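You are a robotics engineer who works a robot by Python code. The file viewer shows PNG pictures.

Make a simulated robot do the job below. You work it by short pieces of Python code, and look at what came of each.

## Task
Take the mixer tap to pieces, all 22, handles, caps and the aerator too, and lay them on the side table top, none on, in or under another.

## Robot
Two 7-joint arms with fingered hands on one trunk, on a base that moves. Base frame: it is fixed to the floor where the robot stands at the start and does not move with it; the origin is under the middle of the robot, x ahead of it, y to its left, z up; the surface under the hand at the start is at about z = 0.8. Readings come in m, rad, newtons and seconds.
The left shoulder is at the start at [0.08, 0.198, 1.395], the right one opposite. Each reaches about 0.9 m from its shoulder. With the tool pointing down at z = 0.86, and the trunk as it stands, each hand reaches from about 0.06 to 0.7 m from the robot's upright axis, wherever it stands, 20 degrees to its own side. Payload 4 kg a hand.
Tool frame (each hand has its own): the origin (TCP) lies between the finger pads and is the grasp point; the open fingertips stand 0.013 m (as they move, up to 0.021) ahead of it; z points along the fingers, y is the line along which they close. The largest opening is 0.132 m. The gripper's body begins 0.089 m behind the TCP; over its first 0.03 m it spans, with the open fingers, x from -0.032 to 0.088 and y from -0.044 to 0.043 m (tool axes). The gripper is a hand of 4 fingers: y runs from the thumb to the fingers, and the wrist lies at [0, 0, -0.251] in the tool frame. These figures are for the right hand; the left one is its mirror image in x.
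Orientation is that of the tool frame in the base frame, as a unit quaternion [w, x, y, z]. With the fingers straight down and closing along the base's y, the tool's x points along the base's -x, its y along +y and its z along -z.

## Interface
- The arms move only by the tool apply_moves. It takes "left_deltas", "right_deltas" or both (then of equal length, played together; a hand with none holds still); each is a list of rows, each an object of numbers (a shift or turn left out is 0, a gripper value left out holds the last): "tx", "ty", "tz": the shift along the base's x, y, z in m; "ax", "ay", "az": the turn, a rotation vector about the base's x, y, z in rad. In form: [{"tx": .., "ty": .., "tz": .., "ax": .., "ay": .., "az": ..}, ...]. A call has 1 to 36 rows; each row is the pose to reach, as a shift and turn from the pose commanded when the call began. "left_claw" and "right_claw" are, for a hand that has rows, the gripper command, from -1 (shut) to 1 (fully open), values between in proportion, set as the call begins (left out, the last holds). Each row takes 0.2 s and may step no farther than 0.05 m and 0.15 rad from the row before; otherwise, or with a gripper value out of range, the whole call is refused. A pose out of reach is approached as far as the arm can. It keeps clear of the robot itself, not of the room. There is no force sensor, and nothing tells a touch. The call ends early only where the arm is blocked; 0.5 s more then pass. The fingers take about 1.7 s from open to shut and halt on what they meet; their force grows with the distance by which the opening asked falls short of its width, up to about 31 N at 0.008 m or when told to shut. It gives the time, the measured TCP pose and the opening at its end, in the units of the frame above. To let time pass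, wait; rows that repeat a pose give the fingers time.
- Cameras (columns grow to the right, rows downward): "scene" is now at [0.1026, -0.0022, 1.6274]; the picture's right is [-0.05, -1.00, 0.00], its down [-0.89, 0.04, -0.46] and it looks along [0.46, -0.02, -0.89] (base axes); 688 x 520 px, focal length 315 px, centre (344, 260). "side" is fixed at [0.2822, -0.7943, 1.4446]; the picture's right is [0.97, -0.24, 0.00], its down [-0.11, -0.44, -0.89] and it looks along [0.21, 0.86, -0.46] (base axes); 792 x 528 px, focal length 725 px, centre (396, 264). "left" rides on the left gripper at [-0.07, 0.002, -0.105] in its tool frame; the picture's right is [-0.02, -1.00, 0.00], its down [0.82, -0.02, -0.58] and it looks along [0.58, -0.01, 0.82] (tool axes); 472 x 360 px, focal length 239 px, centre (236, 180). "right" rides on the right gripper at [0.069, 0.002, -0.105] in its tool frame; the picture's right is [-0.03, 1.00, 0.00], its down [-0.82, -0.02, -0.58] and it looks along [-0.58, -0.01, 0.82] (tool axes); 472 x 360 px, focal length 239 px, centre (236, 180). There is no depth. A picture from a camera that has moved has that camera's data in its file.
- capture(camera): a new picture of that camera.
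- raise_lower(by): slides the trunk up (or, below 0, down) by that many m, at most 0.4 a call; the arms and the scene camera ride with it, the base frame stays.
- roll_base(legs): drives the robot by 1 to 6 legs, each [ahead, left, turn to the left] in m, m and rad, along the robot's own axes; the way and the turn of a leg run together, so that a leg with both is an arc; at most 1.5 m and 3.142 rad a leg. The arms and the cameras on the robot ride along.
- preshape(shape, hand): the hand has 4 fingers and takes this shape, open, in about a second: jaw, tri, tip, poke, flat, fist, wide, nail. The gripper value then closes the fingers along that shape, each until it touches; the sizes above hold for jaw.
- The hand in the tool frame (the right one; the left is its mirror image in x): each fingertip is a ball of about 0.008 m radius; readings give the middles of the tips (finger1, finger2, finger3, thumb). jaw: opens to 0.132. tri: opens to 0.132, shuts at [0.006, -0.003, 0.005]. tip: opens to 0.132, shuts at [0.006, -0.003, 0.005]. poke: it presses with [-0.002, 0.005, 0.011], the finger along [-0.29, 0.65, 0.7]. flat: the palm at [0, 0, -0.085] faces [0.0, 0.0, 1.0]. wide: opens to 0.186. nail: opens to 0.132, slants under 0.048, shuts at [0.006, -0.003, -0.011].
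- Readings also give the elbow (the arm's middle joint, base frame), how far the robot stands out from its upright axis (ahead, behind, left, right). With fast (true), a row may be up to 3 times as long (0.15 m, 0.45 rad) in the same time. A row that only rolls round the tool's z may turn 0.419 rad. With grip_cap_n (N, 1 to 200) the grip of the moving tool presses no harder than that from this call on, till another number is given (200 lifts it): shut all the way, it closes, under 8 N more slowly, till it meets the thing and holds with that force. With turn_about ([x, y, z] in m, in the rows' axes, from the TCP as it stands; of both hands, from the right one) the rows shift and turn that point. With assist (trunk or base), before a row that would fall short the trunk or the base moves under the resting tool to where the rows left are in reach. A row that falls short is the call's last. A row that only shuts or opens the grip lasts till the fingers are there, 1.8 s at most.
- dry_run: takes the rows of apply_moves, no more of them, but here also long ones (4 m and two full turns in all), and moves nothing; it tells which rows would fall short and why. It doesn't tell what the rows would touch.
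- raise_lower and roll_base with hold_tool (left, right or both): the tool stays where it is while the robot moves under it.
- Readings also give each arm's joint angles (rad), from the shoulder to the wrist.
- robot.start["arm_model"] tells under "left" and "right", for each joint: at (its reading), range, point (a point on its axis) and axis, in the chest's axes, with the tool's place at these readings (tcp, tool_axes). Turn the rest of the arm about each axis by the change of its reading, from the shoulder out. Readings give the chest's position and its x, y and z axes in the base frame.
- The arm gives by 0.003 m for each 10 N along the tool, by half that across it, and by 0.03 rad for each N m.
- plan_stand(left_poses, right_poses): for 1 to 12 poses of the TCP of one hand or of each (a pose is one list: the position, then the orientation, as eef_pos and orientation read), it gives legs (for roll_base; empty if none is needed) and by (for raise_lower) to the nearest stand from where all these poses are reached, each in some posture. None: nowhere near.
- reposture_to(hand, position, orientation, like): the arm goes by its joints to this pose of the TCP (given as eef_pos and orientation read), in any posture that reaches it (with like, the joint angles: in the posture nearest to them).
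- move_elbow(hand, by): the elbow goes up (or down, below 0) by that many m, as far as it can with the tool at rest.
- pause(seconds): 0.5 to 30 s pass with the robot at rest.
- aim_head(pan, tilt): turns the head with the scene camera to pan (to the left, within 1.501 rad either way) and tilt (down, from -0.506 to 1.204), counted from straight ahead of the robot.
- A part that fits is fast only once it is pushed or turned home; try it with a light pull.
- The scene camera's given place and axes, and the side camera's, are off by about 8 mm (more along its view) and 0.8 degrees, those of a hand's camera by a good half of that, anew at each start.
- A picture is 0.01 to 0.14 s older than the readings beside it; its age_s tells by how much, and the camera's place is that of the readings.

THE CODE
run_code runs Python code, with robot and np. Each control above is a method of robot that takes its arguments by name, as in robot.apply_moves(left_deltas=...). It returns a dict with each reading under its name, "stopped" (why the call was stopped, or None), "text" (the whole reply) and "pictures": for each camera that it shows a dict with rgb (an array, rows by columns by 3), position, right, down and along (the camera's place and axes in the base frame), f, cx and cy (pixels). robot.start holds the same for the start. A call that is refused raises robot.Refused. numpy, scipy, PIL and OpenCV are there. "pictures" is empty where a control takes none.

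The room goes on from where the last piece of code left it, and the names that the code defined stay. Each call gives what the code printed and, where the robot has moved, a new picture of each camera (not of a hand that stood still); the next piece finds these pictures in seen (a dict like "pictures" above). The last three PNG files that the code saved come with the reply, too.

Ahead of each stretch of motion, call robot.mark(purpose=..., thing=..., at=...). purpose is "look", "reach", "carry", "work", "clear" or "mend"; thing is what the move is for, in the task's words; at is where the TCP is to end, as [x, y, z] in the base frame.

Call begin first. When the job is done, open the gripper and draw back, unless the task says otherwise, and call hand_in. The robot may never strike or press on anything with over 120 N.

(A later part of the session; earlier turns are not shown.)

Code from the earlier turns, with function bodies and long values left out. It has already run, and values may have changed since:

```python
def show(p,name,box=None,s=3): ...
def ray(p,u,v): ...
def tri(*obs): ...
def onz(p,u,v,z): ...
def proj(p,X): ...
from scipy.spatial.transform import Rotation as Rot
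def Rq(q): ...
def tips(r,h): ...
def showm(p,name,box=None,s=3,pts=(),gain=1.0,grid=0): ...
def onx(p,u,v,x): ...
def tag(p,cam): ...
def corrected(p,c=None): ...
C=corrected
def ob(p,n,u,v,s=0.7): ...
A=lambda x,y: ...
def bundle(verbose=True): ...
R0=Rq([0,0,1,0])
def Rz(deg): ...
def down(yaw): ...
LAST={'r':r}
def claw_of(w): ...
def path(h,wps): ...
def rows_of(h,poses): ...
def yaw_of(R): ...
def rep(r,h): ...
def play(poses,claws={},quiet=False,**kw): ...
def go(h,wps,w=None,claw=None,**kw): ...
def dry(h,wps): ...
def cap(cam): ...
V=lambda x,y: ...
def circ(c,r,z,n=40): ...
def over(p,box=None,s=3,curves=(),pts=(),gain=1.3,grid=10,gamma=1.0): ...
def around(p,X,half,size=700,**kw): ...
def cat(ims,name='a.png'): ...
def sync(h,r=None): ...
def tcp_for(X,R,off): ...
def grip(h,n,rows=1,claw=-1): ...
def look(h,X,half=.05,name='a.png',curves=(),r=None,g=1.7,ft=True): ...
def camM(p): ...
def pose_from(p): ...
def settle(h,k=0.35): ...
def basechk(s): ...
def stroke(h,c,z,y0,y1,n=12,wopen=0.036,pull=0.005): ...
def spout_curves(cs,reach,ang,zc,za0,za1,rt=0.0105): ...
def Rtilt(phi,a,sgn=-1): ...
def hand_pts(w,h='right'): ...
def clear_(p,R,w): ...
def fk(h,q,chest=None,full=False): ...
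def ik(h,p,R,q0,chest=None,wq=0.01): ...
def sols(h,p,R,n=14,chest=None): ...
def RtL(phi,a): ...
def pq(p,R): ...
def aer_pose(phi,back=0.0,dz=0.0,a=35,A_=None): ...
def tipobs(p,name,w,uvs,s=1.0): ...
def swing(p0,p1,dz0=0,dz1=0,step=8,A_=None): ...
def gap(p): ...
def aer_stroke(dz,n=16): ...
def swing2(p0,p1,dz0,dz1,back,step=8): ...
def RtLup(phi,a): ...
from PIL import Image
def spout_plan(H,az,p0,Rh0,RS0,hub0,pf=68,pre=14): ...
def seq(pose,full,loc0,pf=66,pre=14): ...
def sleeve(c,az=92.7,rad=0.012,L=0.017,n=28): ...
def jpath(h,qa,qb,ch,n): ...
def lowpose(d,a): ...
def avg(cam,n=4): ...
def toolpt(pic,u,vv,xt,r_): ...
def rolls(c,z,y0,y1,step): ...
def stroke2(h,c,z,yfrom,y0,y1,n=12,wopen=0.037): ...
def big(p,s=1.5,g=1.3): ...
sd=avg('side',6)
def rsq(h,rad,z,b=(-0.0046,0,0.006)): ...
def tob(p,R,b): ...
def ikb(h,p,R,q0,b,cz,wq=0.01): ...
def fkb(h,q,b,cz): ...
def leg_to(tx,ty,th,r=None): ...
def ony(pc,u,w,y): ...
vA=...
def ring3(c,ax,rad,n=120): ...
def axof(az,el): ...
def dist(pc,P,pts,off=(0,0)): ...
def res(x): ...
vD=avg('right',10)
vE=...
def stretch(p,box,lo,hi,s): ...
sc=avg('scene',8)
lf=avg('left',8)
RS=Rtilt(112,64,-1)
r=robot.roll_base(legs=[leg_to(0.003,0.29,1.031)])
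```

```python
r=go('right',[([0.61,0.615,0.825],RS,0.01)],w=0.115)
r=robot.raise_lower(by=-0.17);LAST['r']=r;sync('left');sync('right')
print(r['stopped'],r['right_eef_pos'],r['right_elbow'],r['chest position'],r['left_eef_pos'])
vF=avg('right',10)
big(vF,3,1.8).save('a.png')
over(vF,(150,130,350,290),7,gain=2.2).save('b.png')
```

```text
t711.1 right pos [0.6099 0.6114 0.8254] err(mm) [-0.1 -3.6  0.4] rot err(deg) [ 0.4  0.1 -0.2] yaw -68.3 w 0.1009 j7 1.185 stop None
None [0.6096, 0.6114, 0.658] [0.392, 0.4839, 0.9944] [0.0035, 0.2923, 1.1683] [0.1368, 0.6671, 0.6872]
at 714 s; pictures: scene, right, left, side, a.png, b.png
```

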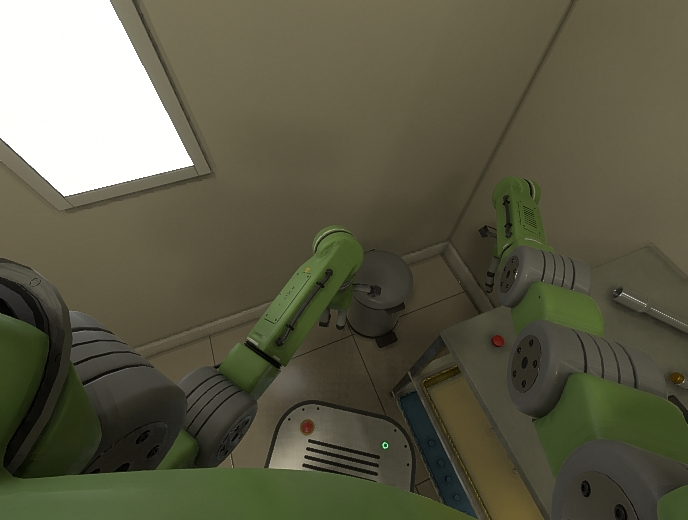

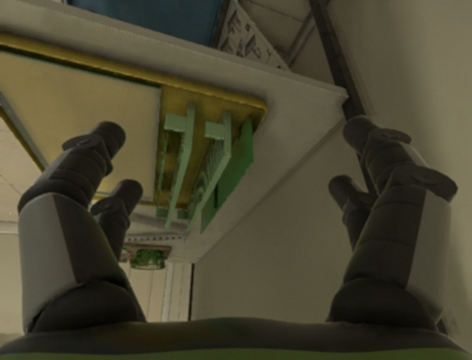

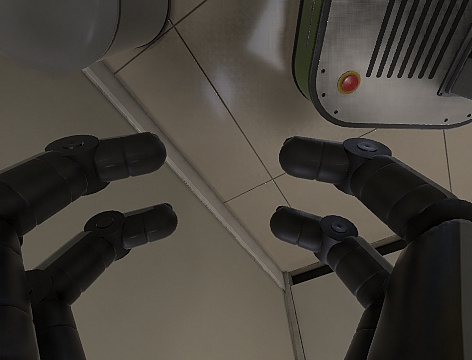

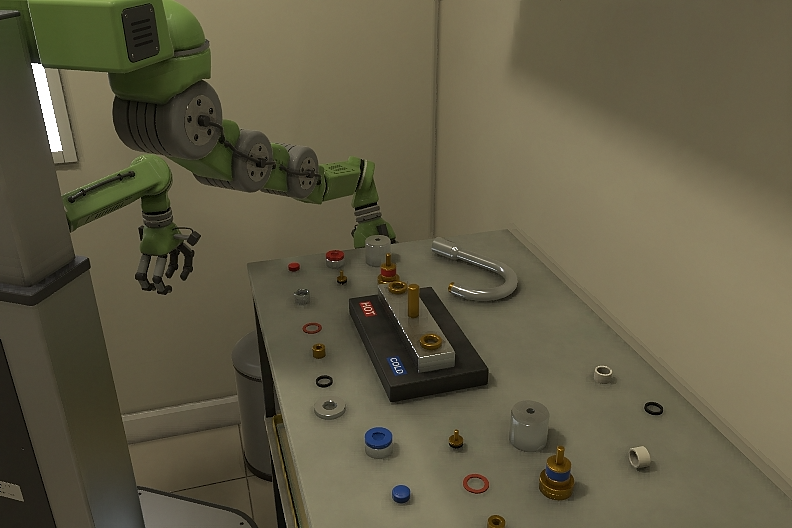

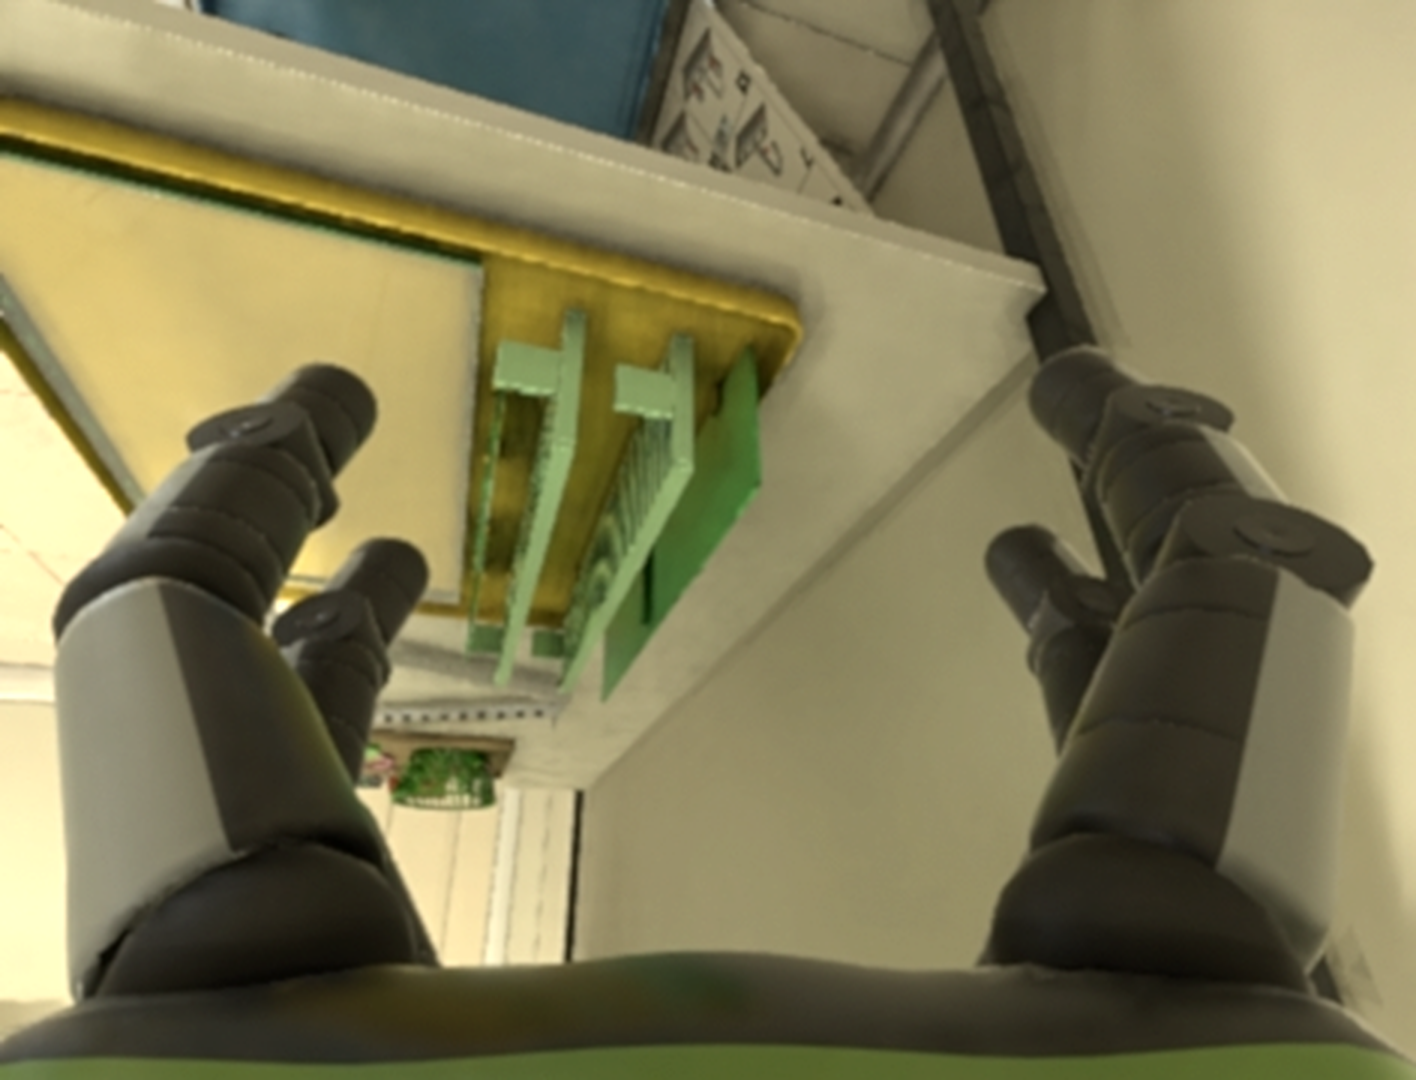

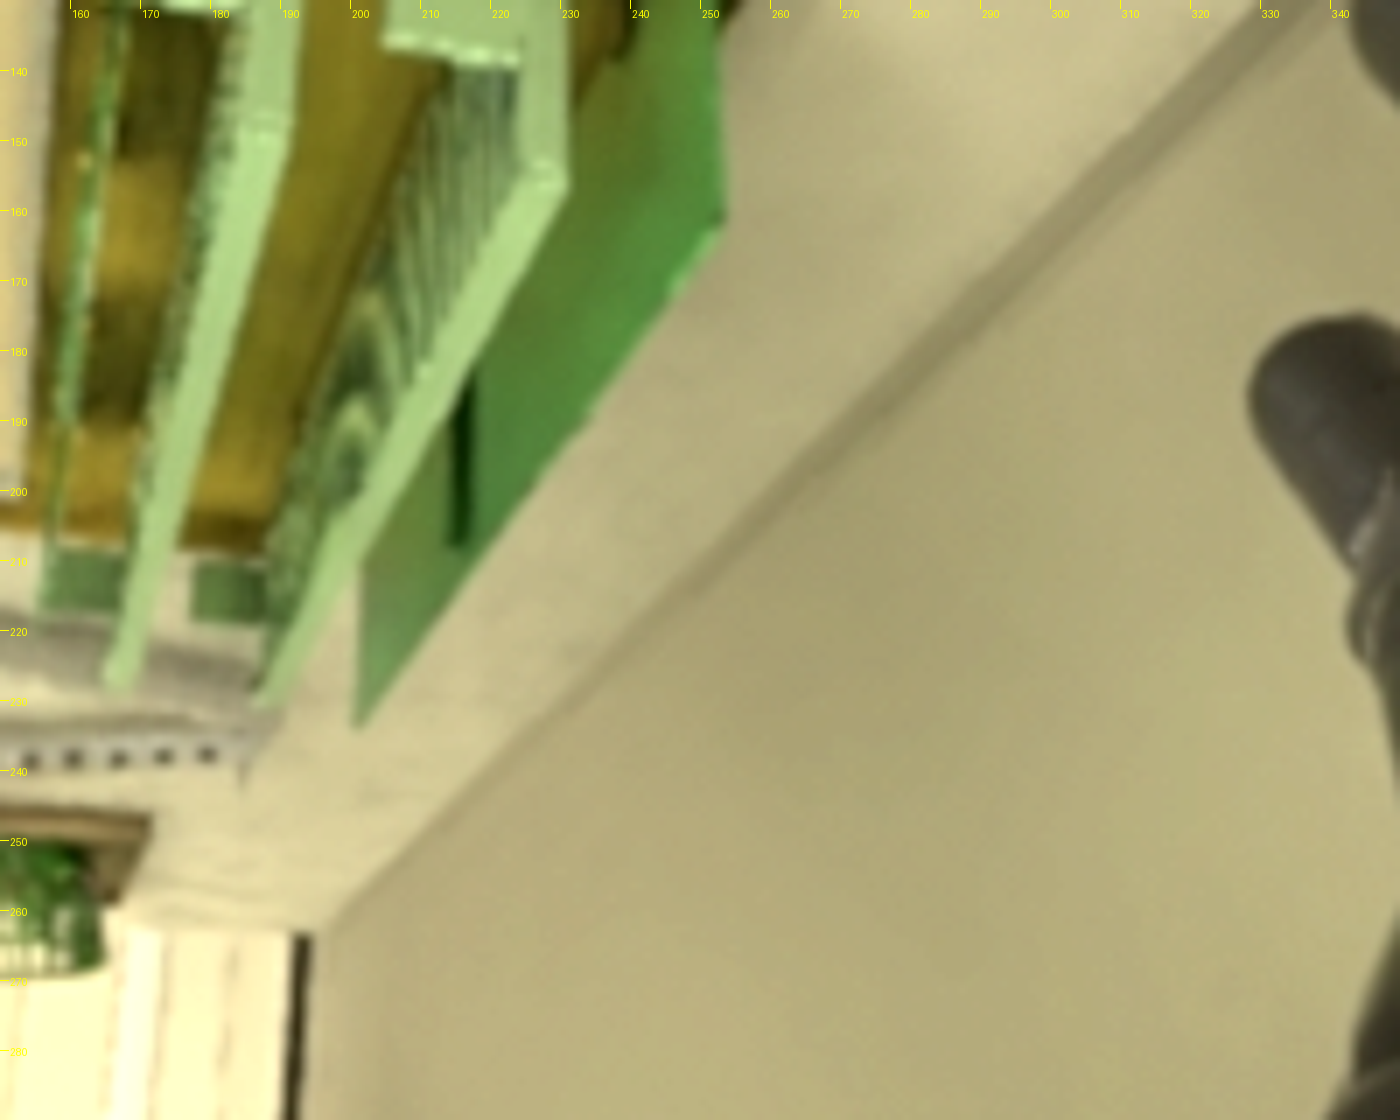

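```python
print(C(vF)['position'])
for z in (0,0.05,0.1,0.15):
    print(z,[onz(C(vF),u,w,z).round(3).tolist() for u,w in [(236,2),(290,70),(283,56),(308,12),(316,2),(222,2),(212,45)]])
sc=avg('scene',6)
cat([over(vF,(170,0,350,100),5,gain=2.6),over(sc,(370,320,510,520),4.5,gain=2.6)],'a.png')
for z in (0,0.05,0.1,0.15):
    print(z,[onz(C(sc),u,w,z).round(3).tolist() for u,w in [(392,393),(397,399),(440,510)]])
```

```text
[0.57185899 0.71781409 0.72456552]
0 [[0.696, 0.408, 0.0], [0.943, 0.278, 0.0], [0.894, 0.315, 0.0], [0.892, 0.454, -0.0], [0.898, 0.482, 0.0], [0.661, 0.395, 0.0], [0.668, 0.271, 0.0]]
0.05 [[0.688, 0.429, 0.05], [0.918, 0.309, 0.05], [0.872, 0.343, 0.05], [0.87, 0.472, 0.05], [0.875, 0.498, 0.05], [0.655, 0.417, 0.05], [0.661, 0.302, 0.05]]
0.1 [[0.679, 0.45, 0.1], [0.892, 0.339, 0.1], [0.85, 0.371, 0.1], [0.848, 0.49, 0.1], [0.853, 0.515, 0.1], [0.649, 0.439, 0.1], [0.654, 0.333, 0.1]]
0.15 [[0.67, 0.472, 0.15], [0.866, 0.369, 0.15], [0.827, 0.399, 0.15], [0.826, 0.508, 0.15], [0.83, 0.531, 0.15], [0.643, 0.462, 0.15], [0.648, 0.364, 0.15]]
0 [[0.317, 0.502, 0.0], [0.327, 0.474, 0.0], [0.322, 0.091, 0.0]]
0.05 [[0.307, 0.498, 0.05], [0.317, 0.471, 0.05], [0.312, 0.102, 0.05]]
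0.1 [[0.298, 0.494, 0.1], [0.307, 0.468, 0.1], [0.302, 0.112, 0.1]]
0.15 [[0.288, 0.49, 0.15], [0.297, 0.464, 0.15], [0.292, 0.122, 0.15]]
at 714 s; pictures: a.png
```

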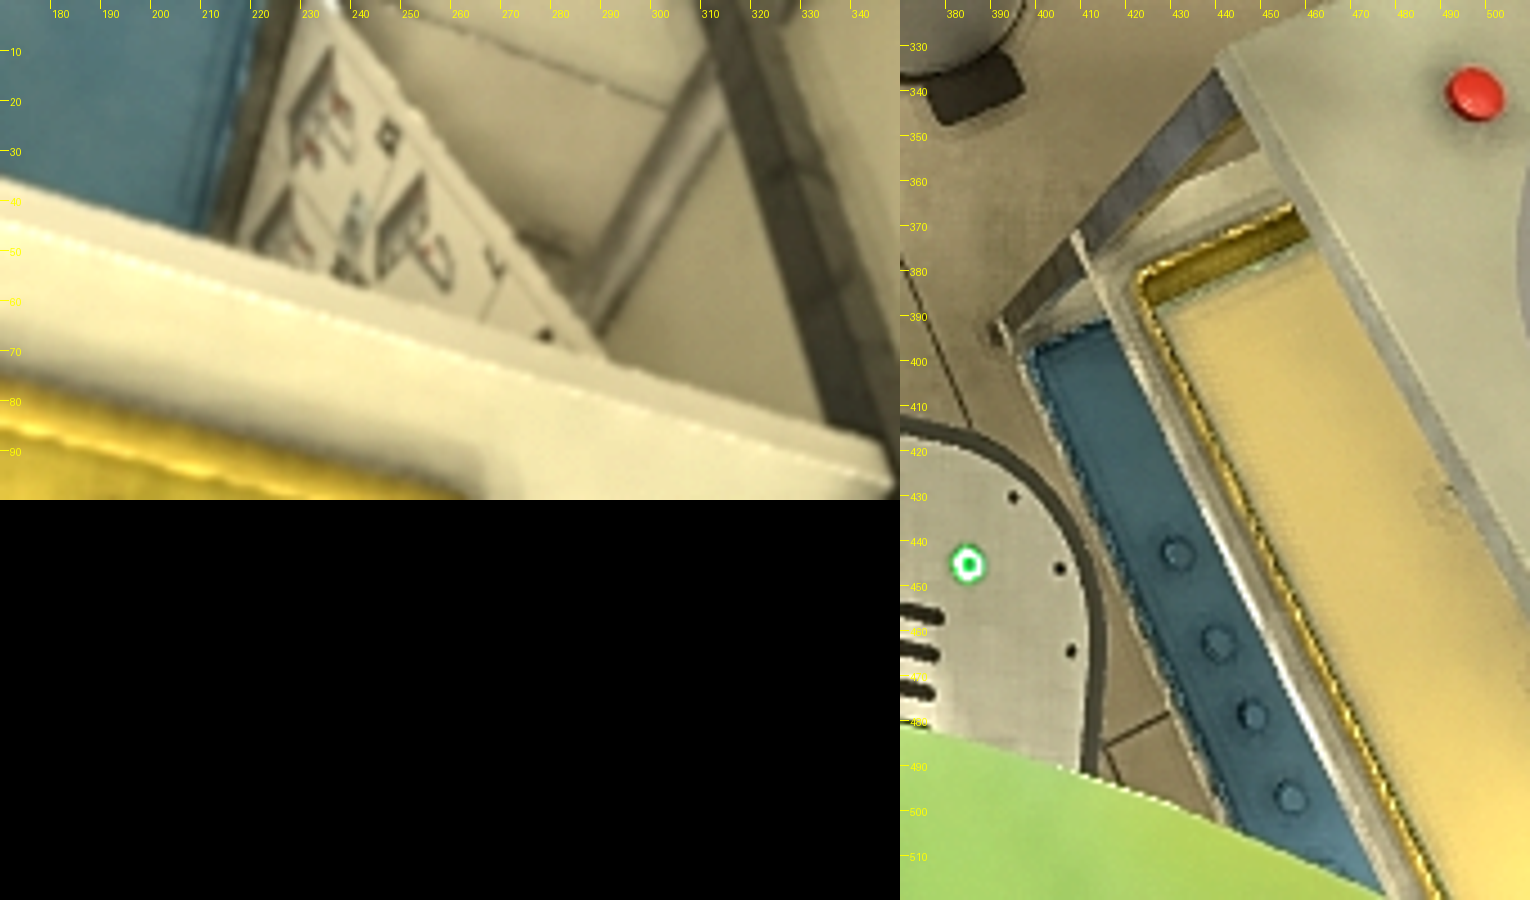

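```python
lf=avg('left',3)
print('toe kick',[onz(C(lf),u,w,0).round(3).tolist() for u,w in [(290,277),(330,264),(410,237)]],'left wall',[onz(C(lf),u,w,0).round(3).tolist() for u,w in [(120,75),(225,198)]])
r=robot.raise_lower(by=0.21);LAST['r']=r;sync('left');sync('right')
print(r['stopped'],r['right_eef_pos'],r['right_elbow'],r['chest position'],r['left_eef_pos'],r['robot x, y, heading'])
hd=r['robot x, y, heading'][2];bx,by=r['robot x, y, heading'][:2]
def rob(p,hd=hd,bx=bx,by=by): return Rot.from_rotvec([0,0,hd]).apply(p)+[bx,by,0]
Rr=Rtilt(180+np.degrees(hd),50,-1);Rl=Rtilt(180+np.degrees(hd),50,1)
pr_=path('right',[([0.56,0.60,0.92],Rtilt(170,75,-1),0.04),(rob([0.50,-0.22,0.95]),Rr,0.04)])
pl_=path('left',[(rob([0.46,0.13,0.93]),Rz(np.degrees(hd)-140)*R0,0.04),(rob([0.50,0.18,0.95]),Rl,0.04)])
n=max(len(pr_),len(pl_));pr_+=[pr_[-1]]*(n-len(pr_));pl_+=[pl_[-1]]*(n-len(pl_))
print(n,rob([0.50,-0.22,0.95]),rob([0.50,0.18,0.95]))
print(robot.dry_run(right_deltas=rows_of('right',pr_),left_deltas=rows_of('left',pl_))['text'])
```

```text
toe kick [[-1.017, 0.961, 0.0], [-1.013, 0.732, 0.0], [-0.998, 0.334, 0.0]] left wall [[0.224, 1.013, 0.0], [-0.348, 0.984, 0.0]]
None [0.6098, 0.6127, 0.865] [0.3903, 0.4839, 1.2021] [0.0035, 0.2929, 1.3734] [0.1371, 0.6674, 0.8966] [-0.0006, 0.2906, 1.028]
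17 [0.44604509 0.60509669 0.95      ] [0.10353803 0.81170965 0.95      ]
every row is in reach
left fingertips at the last pose, as now bent (base frame): [[0.118, 0.779, 0.946], [0.132, 0.803, 0.97], [0.081, 0.834, 0.97], [0.066, 0.809, 0.946]]
right fingertips at the last pose, as now bent (base frame): [[0.384, 0.629, 0.936], [0.399, 0.652, 0.959], [0.51, 0.586, 0.959], [0.497, 0.561, 0.935]]
at 717 s; pictures: scene, right, left, side
```

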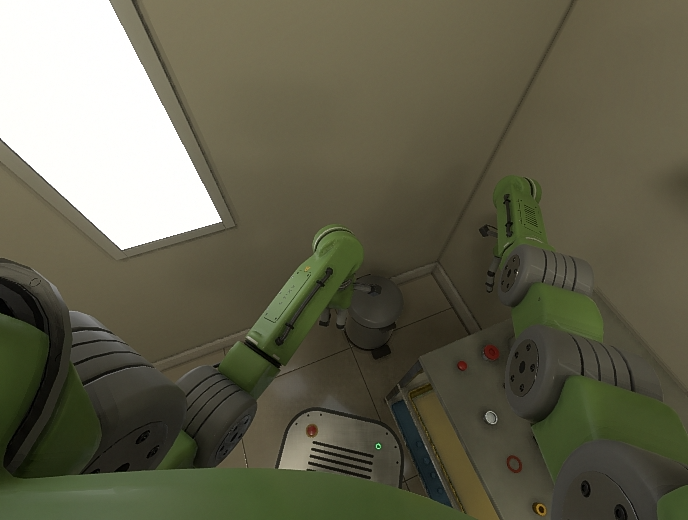

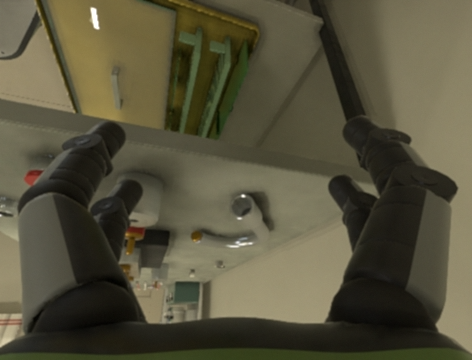

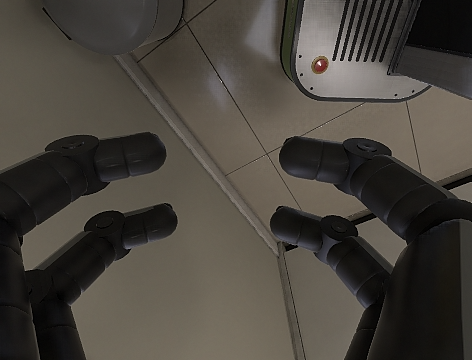

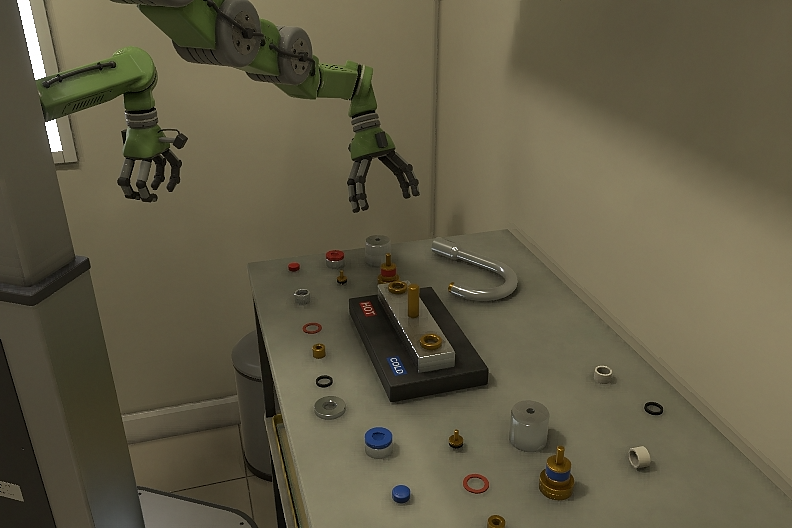

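```python
robot.mark(purpose='look',thing='22nd piece: lower shelf and floor under the table',at=[0.2,-0.05,0.33])
pr_=path('right',[([0.56,0.60,0.92],Rtilt(170,75,-1),0.04),(rob([0.48,-0.20,0.96]),Rr,0.04)])
pl_=path('left',[(rob([0.45,0.13,0.93]),Rz(np.degrees(hd)-140)*R0,0.04),(rob([0.48,0.20,0.96]),Rl,0.04)])
r=play({'right':pr_,'left':pl_},{'left':claw_of(0.115)})
print(r['right_joint angles'],r['left_joint angles'])
r=robot.roll_base(legs=[leg_to(-0.28,-0.22,0.047)]);LAST['r']=r;sync('left');sync('right')
print(r['stopped'],r['robot x, y, heading'],r['right_eef_pos'],r['left_eef_pos'],r['right_elbow'],r['left_elbow'],r['chest position'],r['stands out'])
sc=avg('scene',6);big(sc,2.2,1.6).save('a.png')
```

```text
t721.6 right pos [0.4171 0.5966 0.9638] err(mm) [-1.5 -1.7  3.8] rot err(deg) [-0.1  0.1  0. ] yaw 58.9 w 0.1145 j7 -1.133 stop None
t721.6 left pos [0.0762 0.8037 0.9599] err(mm) [ 0.1 -1.2 -0.1] rot err(deg) [-0.2  0.1 -0. ] yaw -121.1 w 0.1142 j7 -1.194 stop None
[0.009, -0.621, 0.627, 1.969, 0.445, -1.515, -1.133] [0.014, -0.812, 0.948, 1.738, 0.414, -1.396, -1.194]
None [-0.2824, -0.2214, 0.044] [0.2069, -0.3959, 0.9622] [0.1923, 0.0042, 0.959] [-0.2528, -0.4146, 1.0687] [-0.2713, -0.0228, 1.0954] [-0.2789, -0.2172, 1.3734] [0.511, 0.275, 0.279, 0.278]
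at 725 s; pictures: scene, right, left, side, a.png
```

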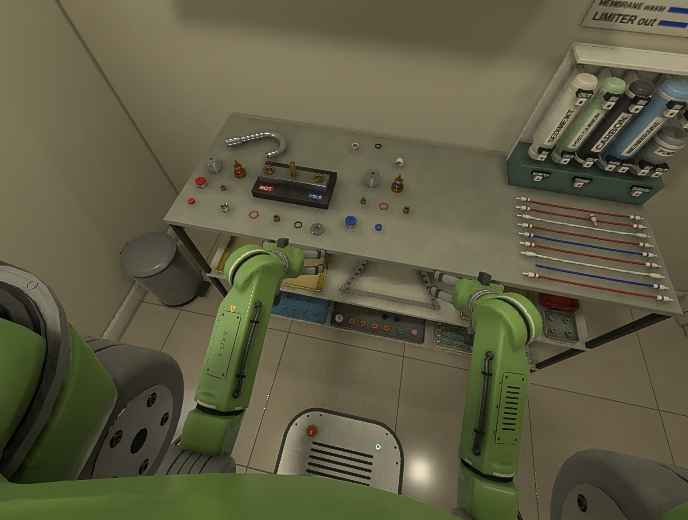

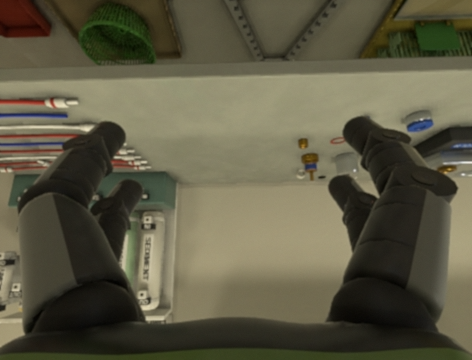

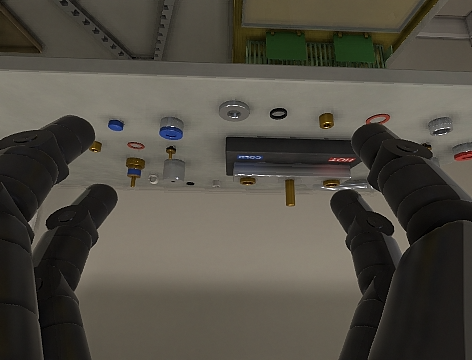

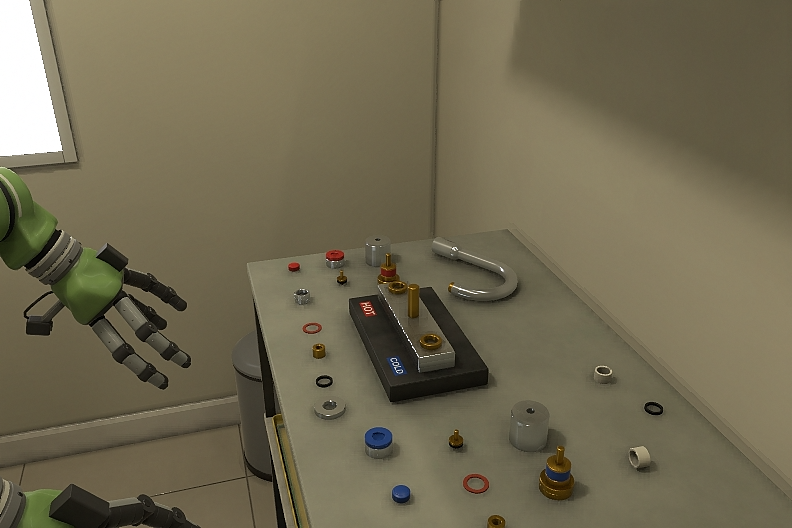

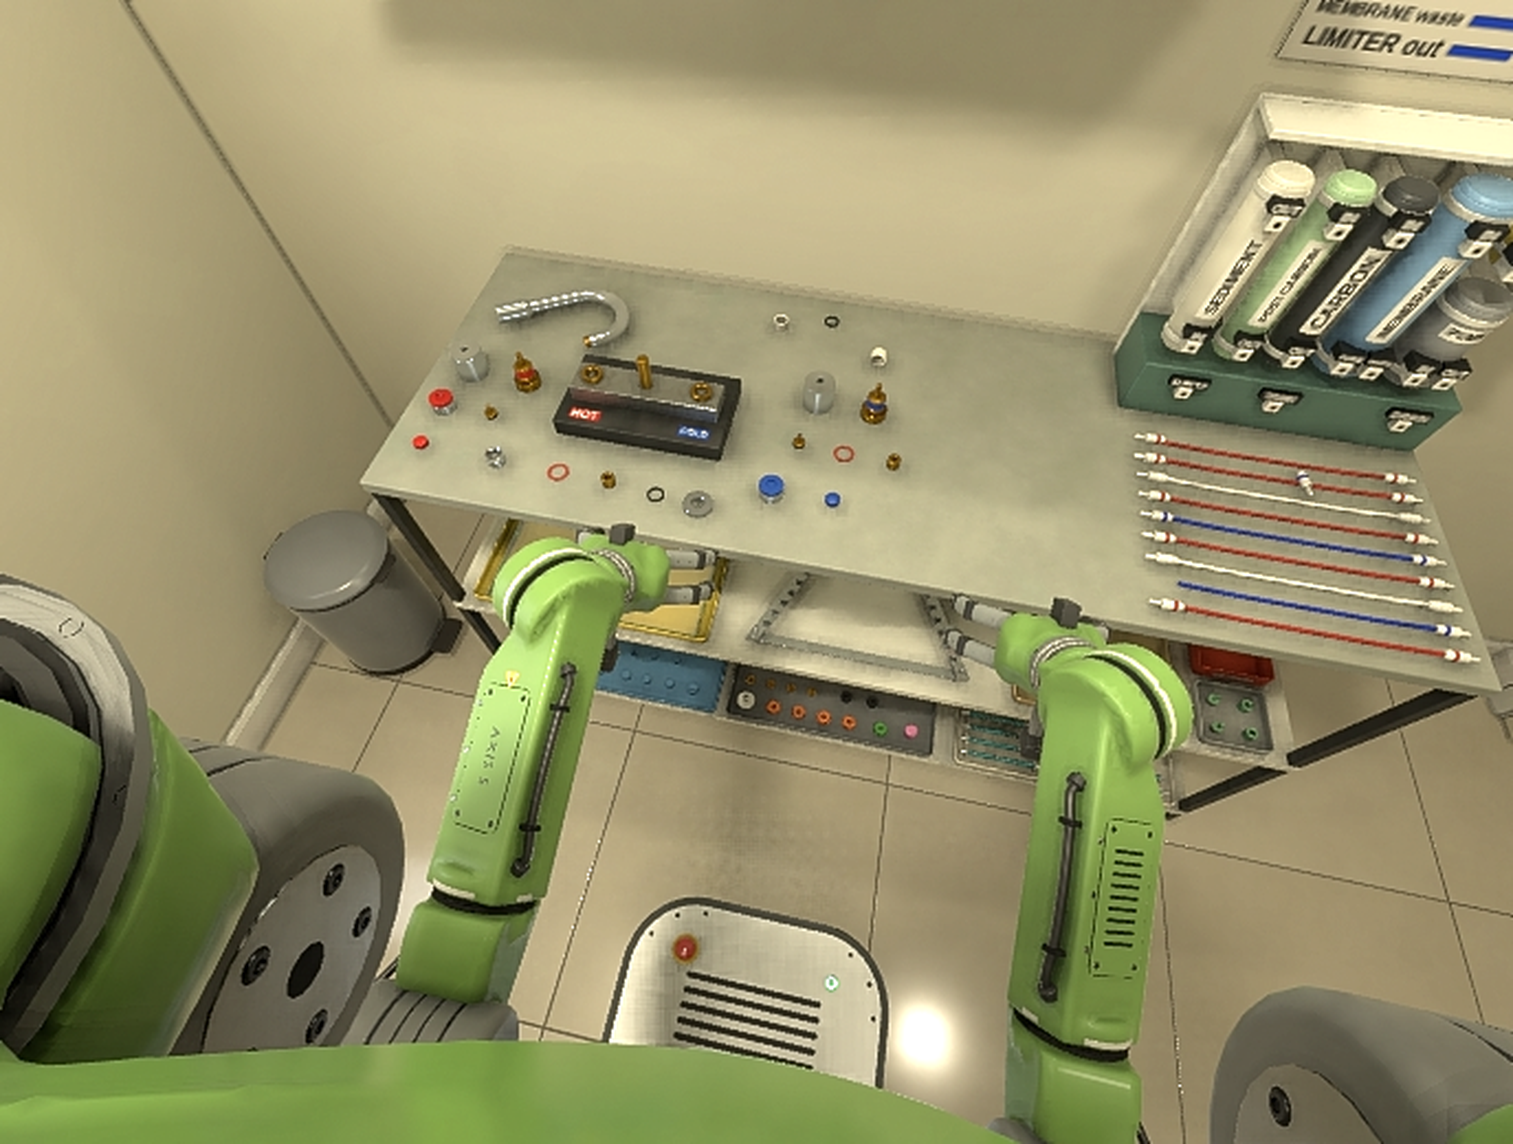

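```python
r=robot.raise_lower(by=-0.4);LAST['r']=r;print(r['stopped'],r['chest position'])
if not r['stopped']:
    r=robot.raise_lower(by=-0.2);LAST['r']=r
sync('left');sync('right')
print(r['stopped'],r['right_eef_pos'],r['left_eef_pos'],r['right_elbow'],r['left_elbow'],r['chest position'],r['trunk travel left (down, up)'])
lG=avg('left',10);rG=avg('right',10);sG=avg('scene',8)
def flip(p,s,g,box=None):
    im=big(p,s,g)
    if box: im=im.crop([int(b*s) for b in box])
    return im.rotate(180)
flip(lG,3.3,2.4,(0,0,472,270)).save('a.png');flip(rG,3.3,2.4,(0,0,472,270)).save('b.png');big(sG,2.2,2.0).save('c.png')
```

```text
None [-0.2795, -0.2191, 0.9761]
None [0.2042, -0.398, 0.3638] [0.1901, 0.0014, 0.3605] [-0.25, -0.4146, 0.4696] [-0.2722, -0.0229, 0.4971] [-0.2796, -0.2193, 0.7764] [-0.183, 0.657]
at 734 s; pictures: scene, right, left, side, a.png, b.png, c.png
```

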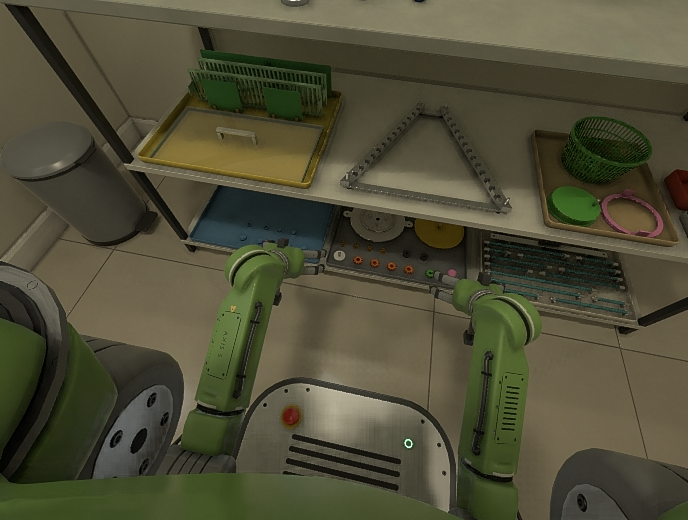

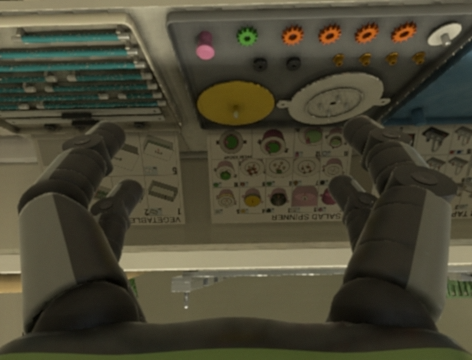

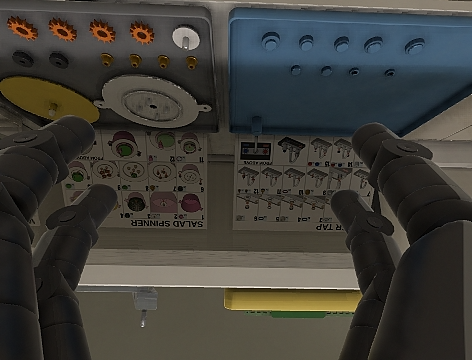

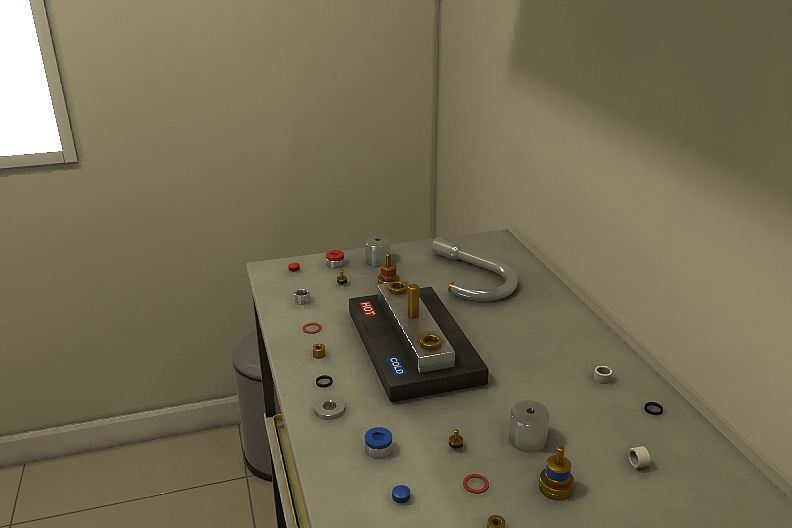

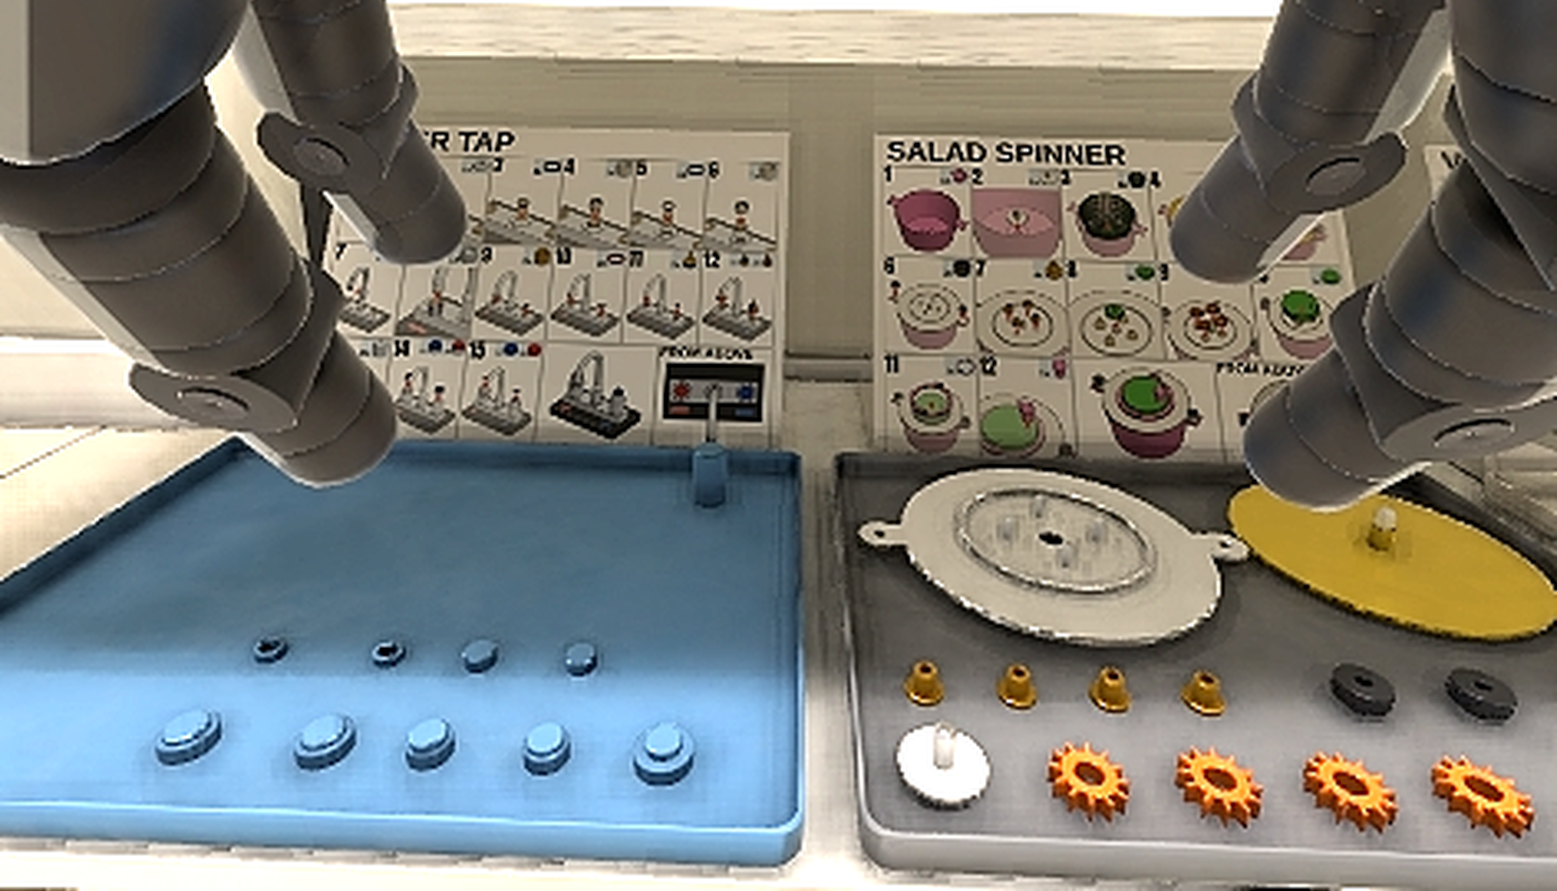

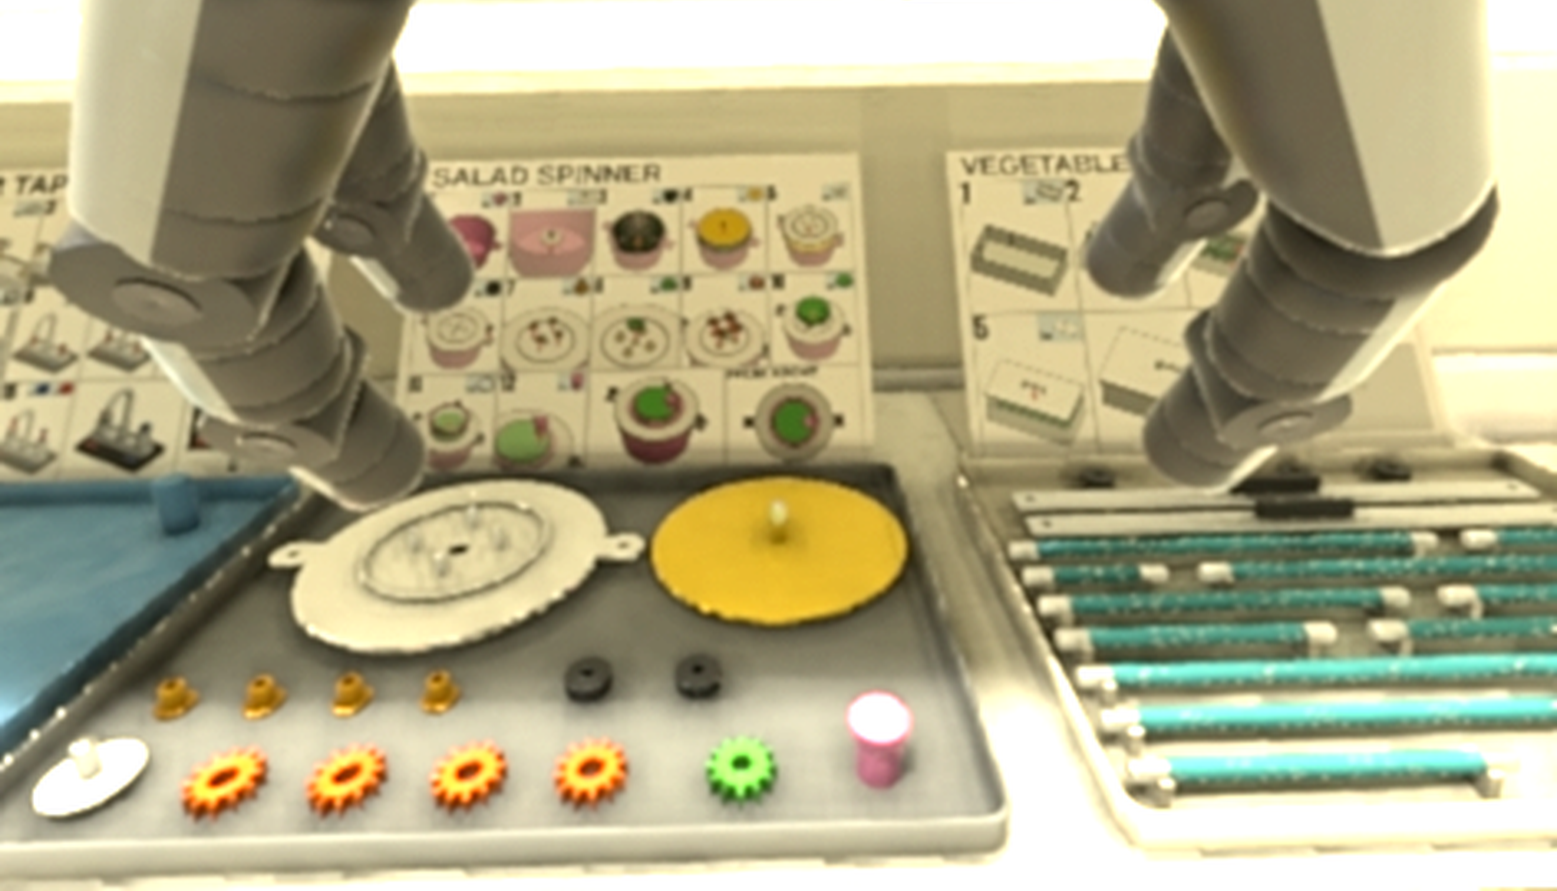

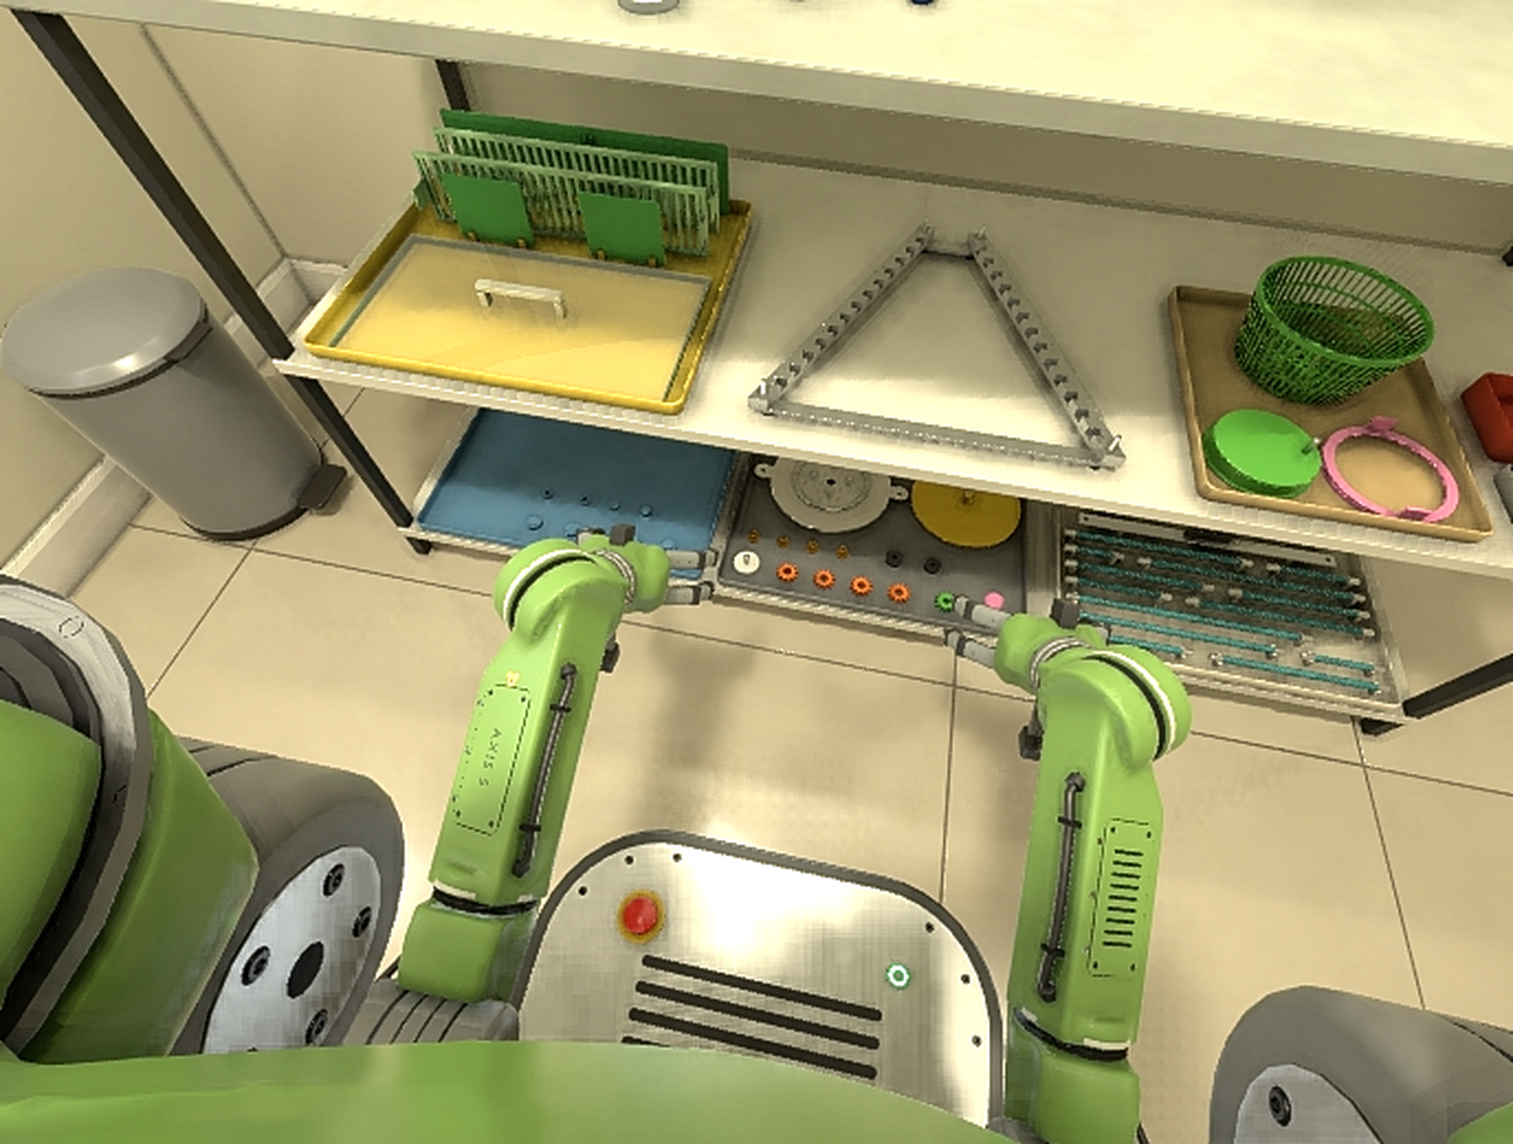

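```python
f2=lambda x,y:(472-x/3.3,270-y/3.3)
Xc,e_=tri((C(lG),*f2(875,135)),(C(rG),*f2(425,160)));print(Xc,e_)
Xd,e_=tri((C(lG),*f2(1105,215)),(C(rG),*f2(638,235)));print(Xd,e_)
def onx(pc,u,w,x):
    X0=onz(pc,u,w,-5.0);d=X0-pc['position'];return pc['position']+d*(x-pc['position'][0])/d[0]
print([onx(C(lG),*f2(*q),Xd[0]-0.015).round(3).tolist() for q in [(790,132),(350,205),(420,205),(775,445)]])
Rc=Rtilt(183,38,1)
poses=path('left',[([0.24,0.15,0.33],Rtilt(183,44,1),0.04),([0.335,0.245,0.285],Rc,0.03)])
print(len(poses),robot.dry_run(left_deltas=rows_of('left',poses))['text'])
```

```text
[ 0.849  -0.0386  0.3474] [0.0005, 0.0005]
[ 0.8147 -0.2494  0.2798] [0.0027, 0.0027]
[[0.8, 0.04, 0.35], [0.8, 0.456, 0.272], [0.8, 0.388, 0.274], [0.8, 0.047, 0.045]]
9 every row is in reach
left fingertips at the last pose, as now bent (base frame): [[0.331, 0.179, 0.267], [0.354, 0.181, 0.295], [0.347, 0.312, 0.295], [0.324, 0.311, 0.266]]
at 734 s; pictures: scene, side
```

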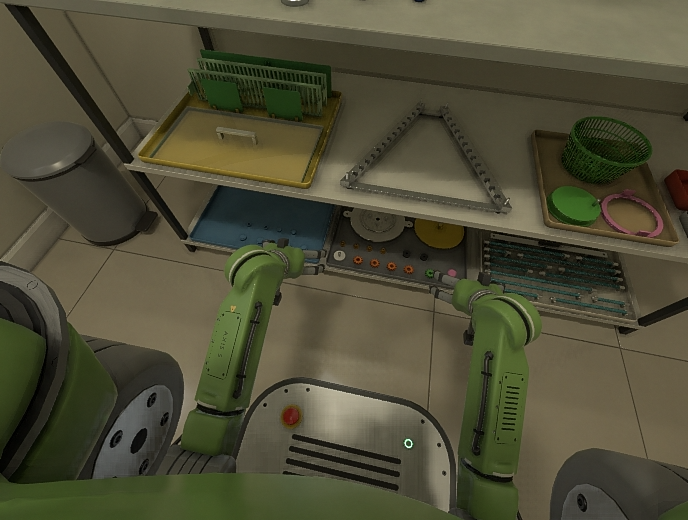

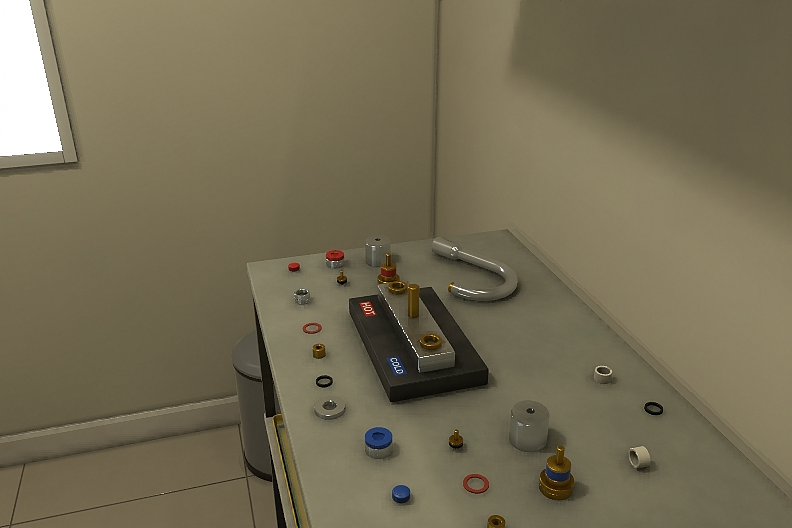

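```python
robot.mark(purpose='look',thing='assembly card of the mixer tap',at=[0.345,0.275,0.285])
Rc=Rtilt(194,38,1)
poses=path('left',[([0.24,0.15,0.33],Rtilt(188,44,1),0.04),([0.345,0.275,0.285],Rc,0.03)])
t=robot.dry_run(left_deltas=rows_of('left',poses))['text'];print(t)
if 'every row' in t:
    r=play({'left':poses})
    lH=avg('left',12)
    flip(lH,3.3,2.4,(0,0,472,270)).save('a.png')
    flip(lH,7,2.2,(160,105,360,235)).save('b.png')
```

```text
every row is in reach
left fingertips at the last pose, as now bent (base frame): [[0.354, 0.21, 0.267], [0.376, 0.216, 0.295], [0.344, 0.343, 0.295], [0.321, 0.338, 0.266]]
STOPPED t: 735.1
left_eef_pos: [0.19, 0.0011, 0.3609]
left_orientation: [-0.006, 0.94, 0.019, 0.34]
left_gripper_width: 0.1142
left_shape: nail
left_fingertips: [[-0.018, 0.0646, 0.0049], [0.0182, 0.065, 0.0064], [0.0184, -0.0659, 0.0054], [-0.0194, -0.0655, 0.0055]]
left_joint angles: [0.014, -0.695, 0.78, 1.878, 0.454, -1.508, -1.148]
left_elbow: [-0.2646, -0.0187, 0.4708]
right_eef_pos: [0.2043, -0.3981, 0.3635]
right_orientation: [0.341, -0.019, 0.94, 0.007]
right_gripper_width: 0.1145
right_shape: nail
right_fingertips: [[0.0187, 0.0661, 0.0054], [-0.0188, 0.0648, 0.0054], [-0.0182, -0.0651, 0.005], [0.0191, -0.0658, 0.0062]]
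right_joint angles: [0.012, -0.686, 0.749, 1.911, 0.447, -1.515, -1.136]
right_elbow: [-0.2512, -0.4174, 0.4691]
left joints allow a turn about the tool's z of: [1.92, -4.189]
trunk travel left (down, up): [-0.173, 0.667]
robot x, y, heading: [-0.2825, -0.2215, 0.044]
stands out: [0.509, 0.275, 0.278, 0.279]
chest position: [-0.2792, -0.2195, 0.7658]
chest axes: [[0.999, 0.0449, -0.0007], [-0.0449, 0.999, 0.0], [0.0007, 0.0, 1.0]]
head pan, tilt: [0.199, 1.002]
stopped in row 1 (left hand): the arm was blocked (arm near the robot's body); the commanded pose is now the measured one
t735.1 left pos [0.19   0.0011 0.3609] err(mm) [-155.  -273.9   75.9] rot err(deg) [ -1.8  12.1 -11.7] yaw -177.6 w 0.1142 j7 -1.148 stop stopped in row 1 (left hand): the arm was blocked (arm near the robot's body); the commanded pose is now the measured one
at 735 s; pictures: scene, side, a.png, b.png
```

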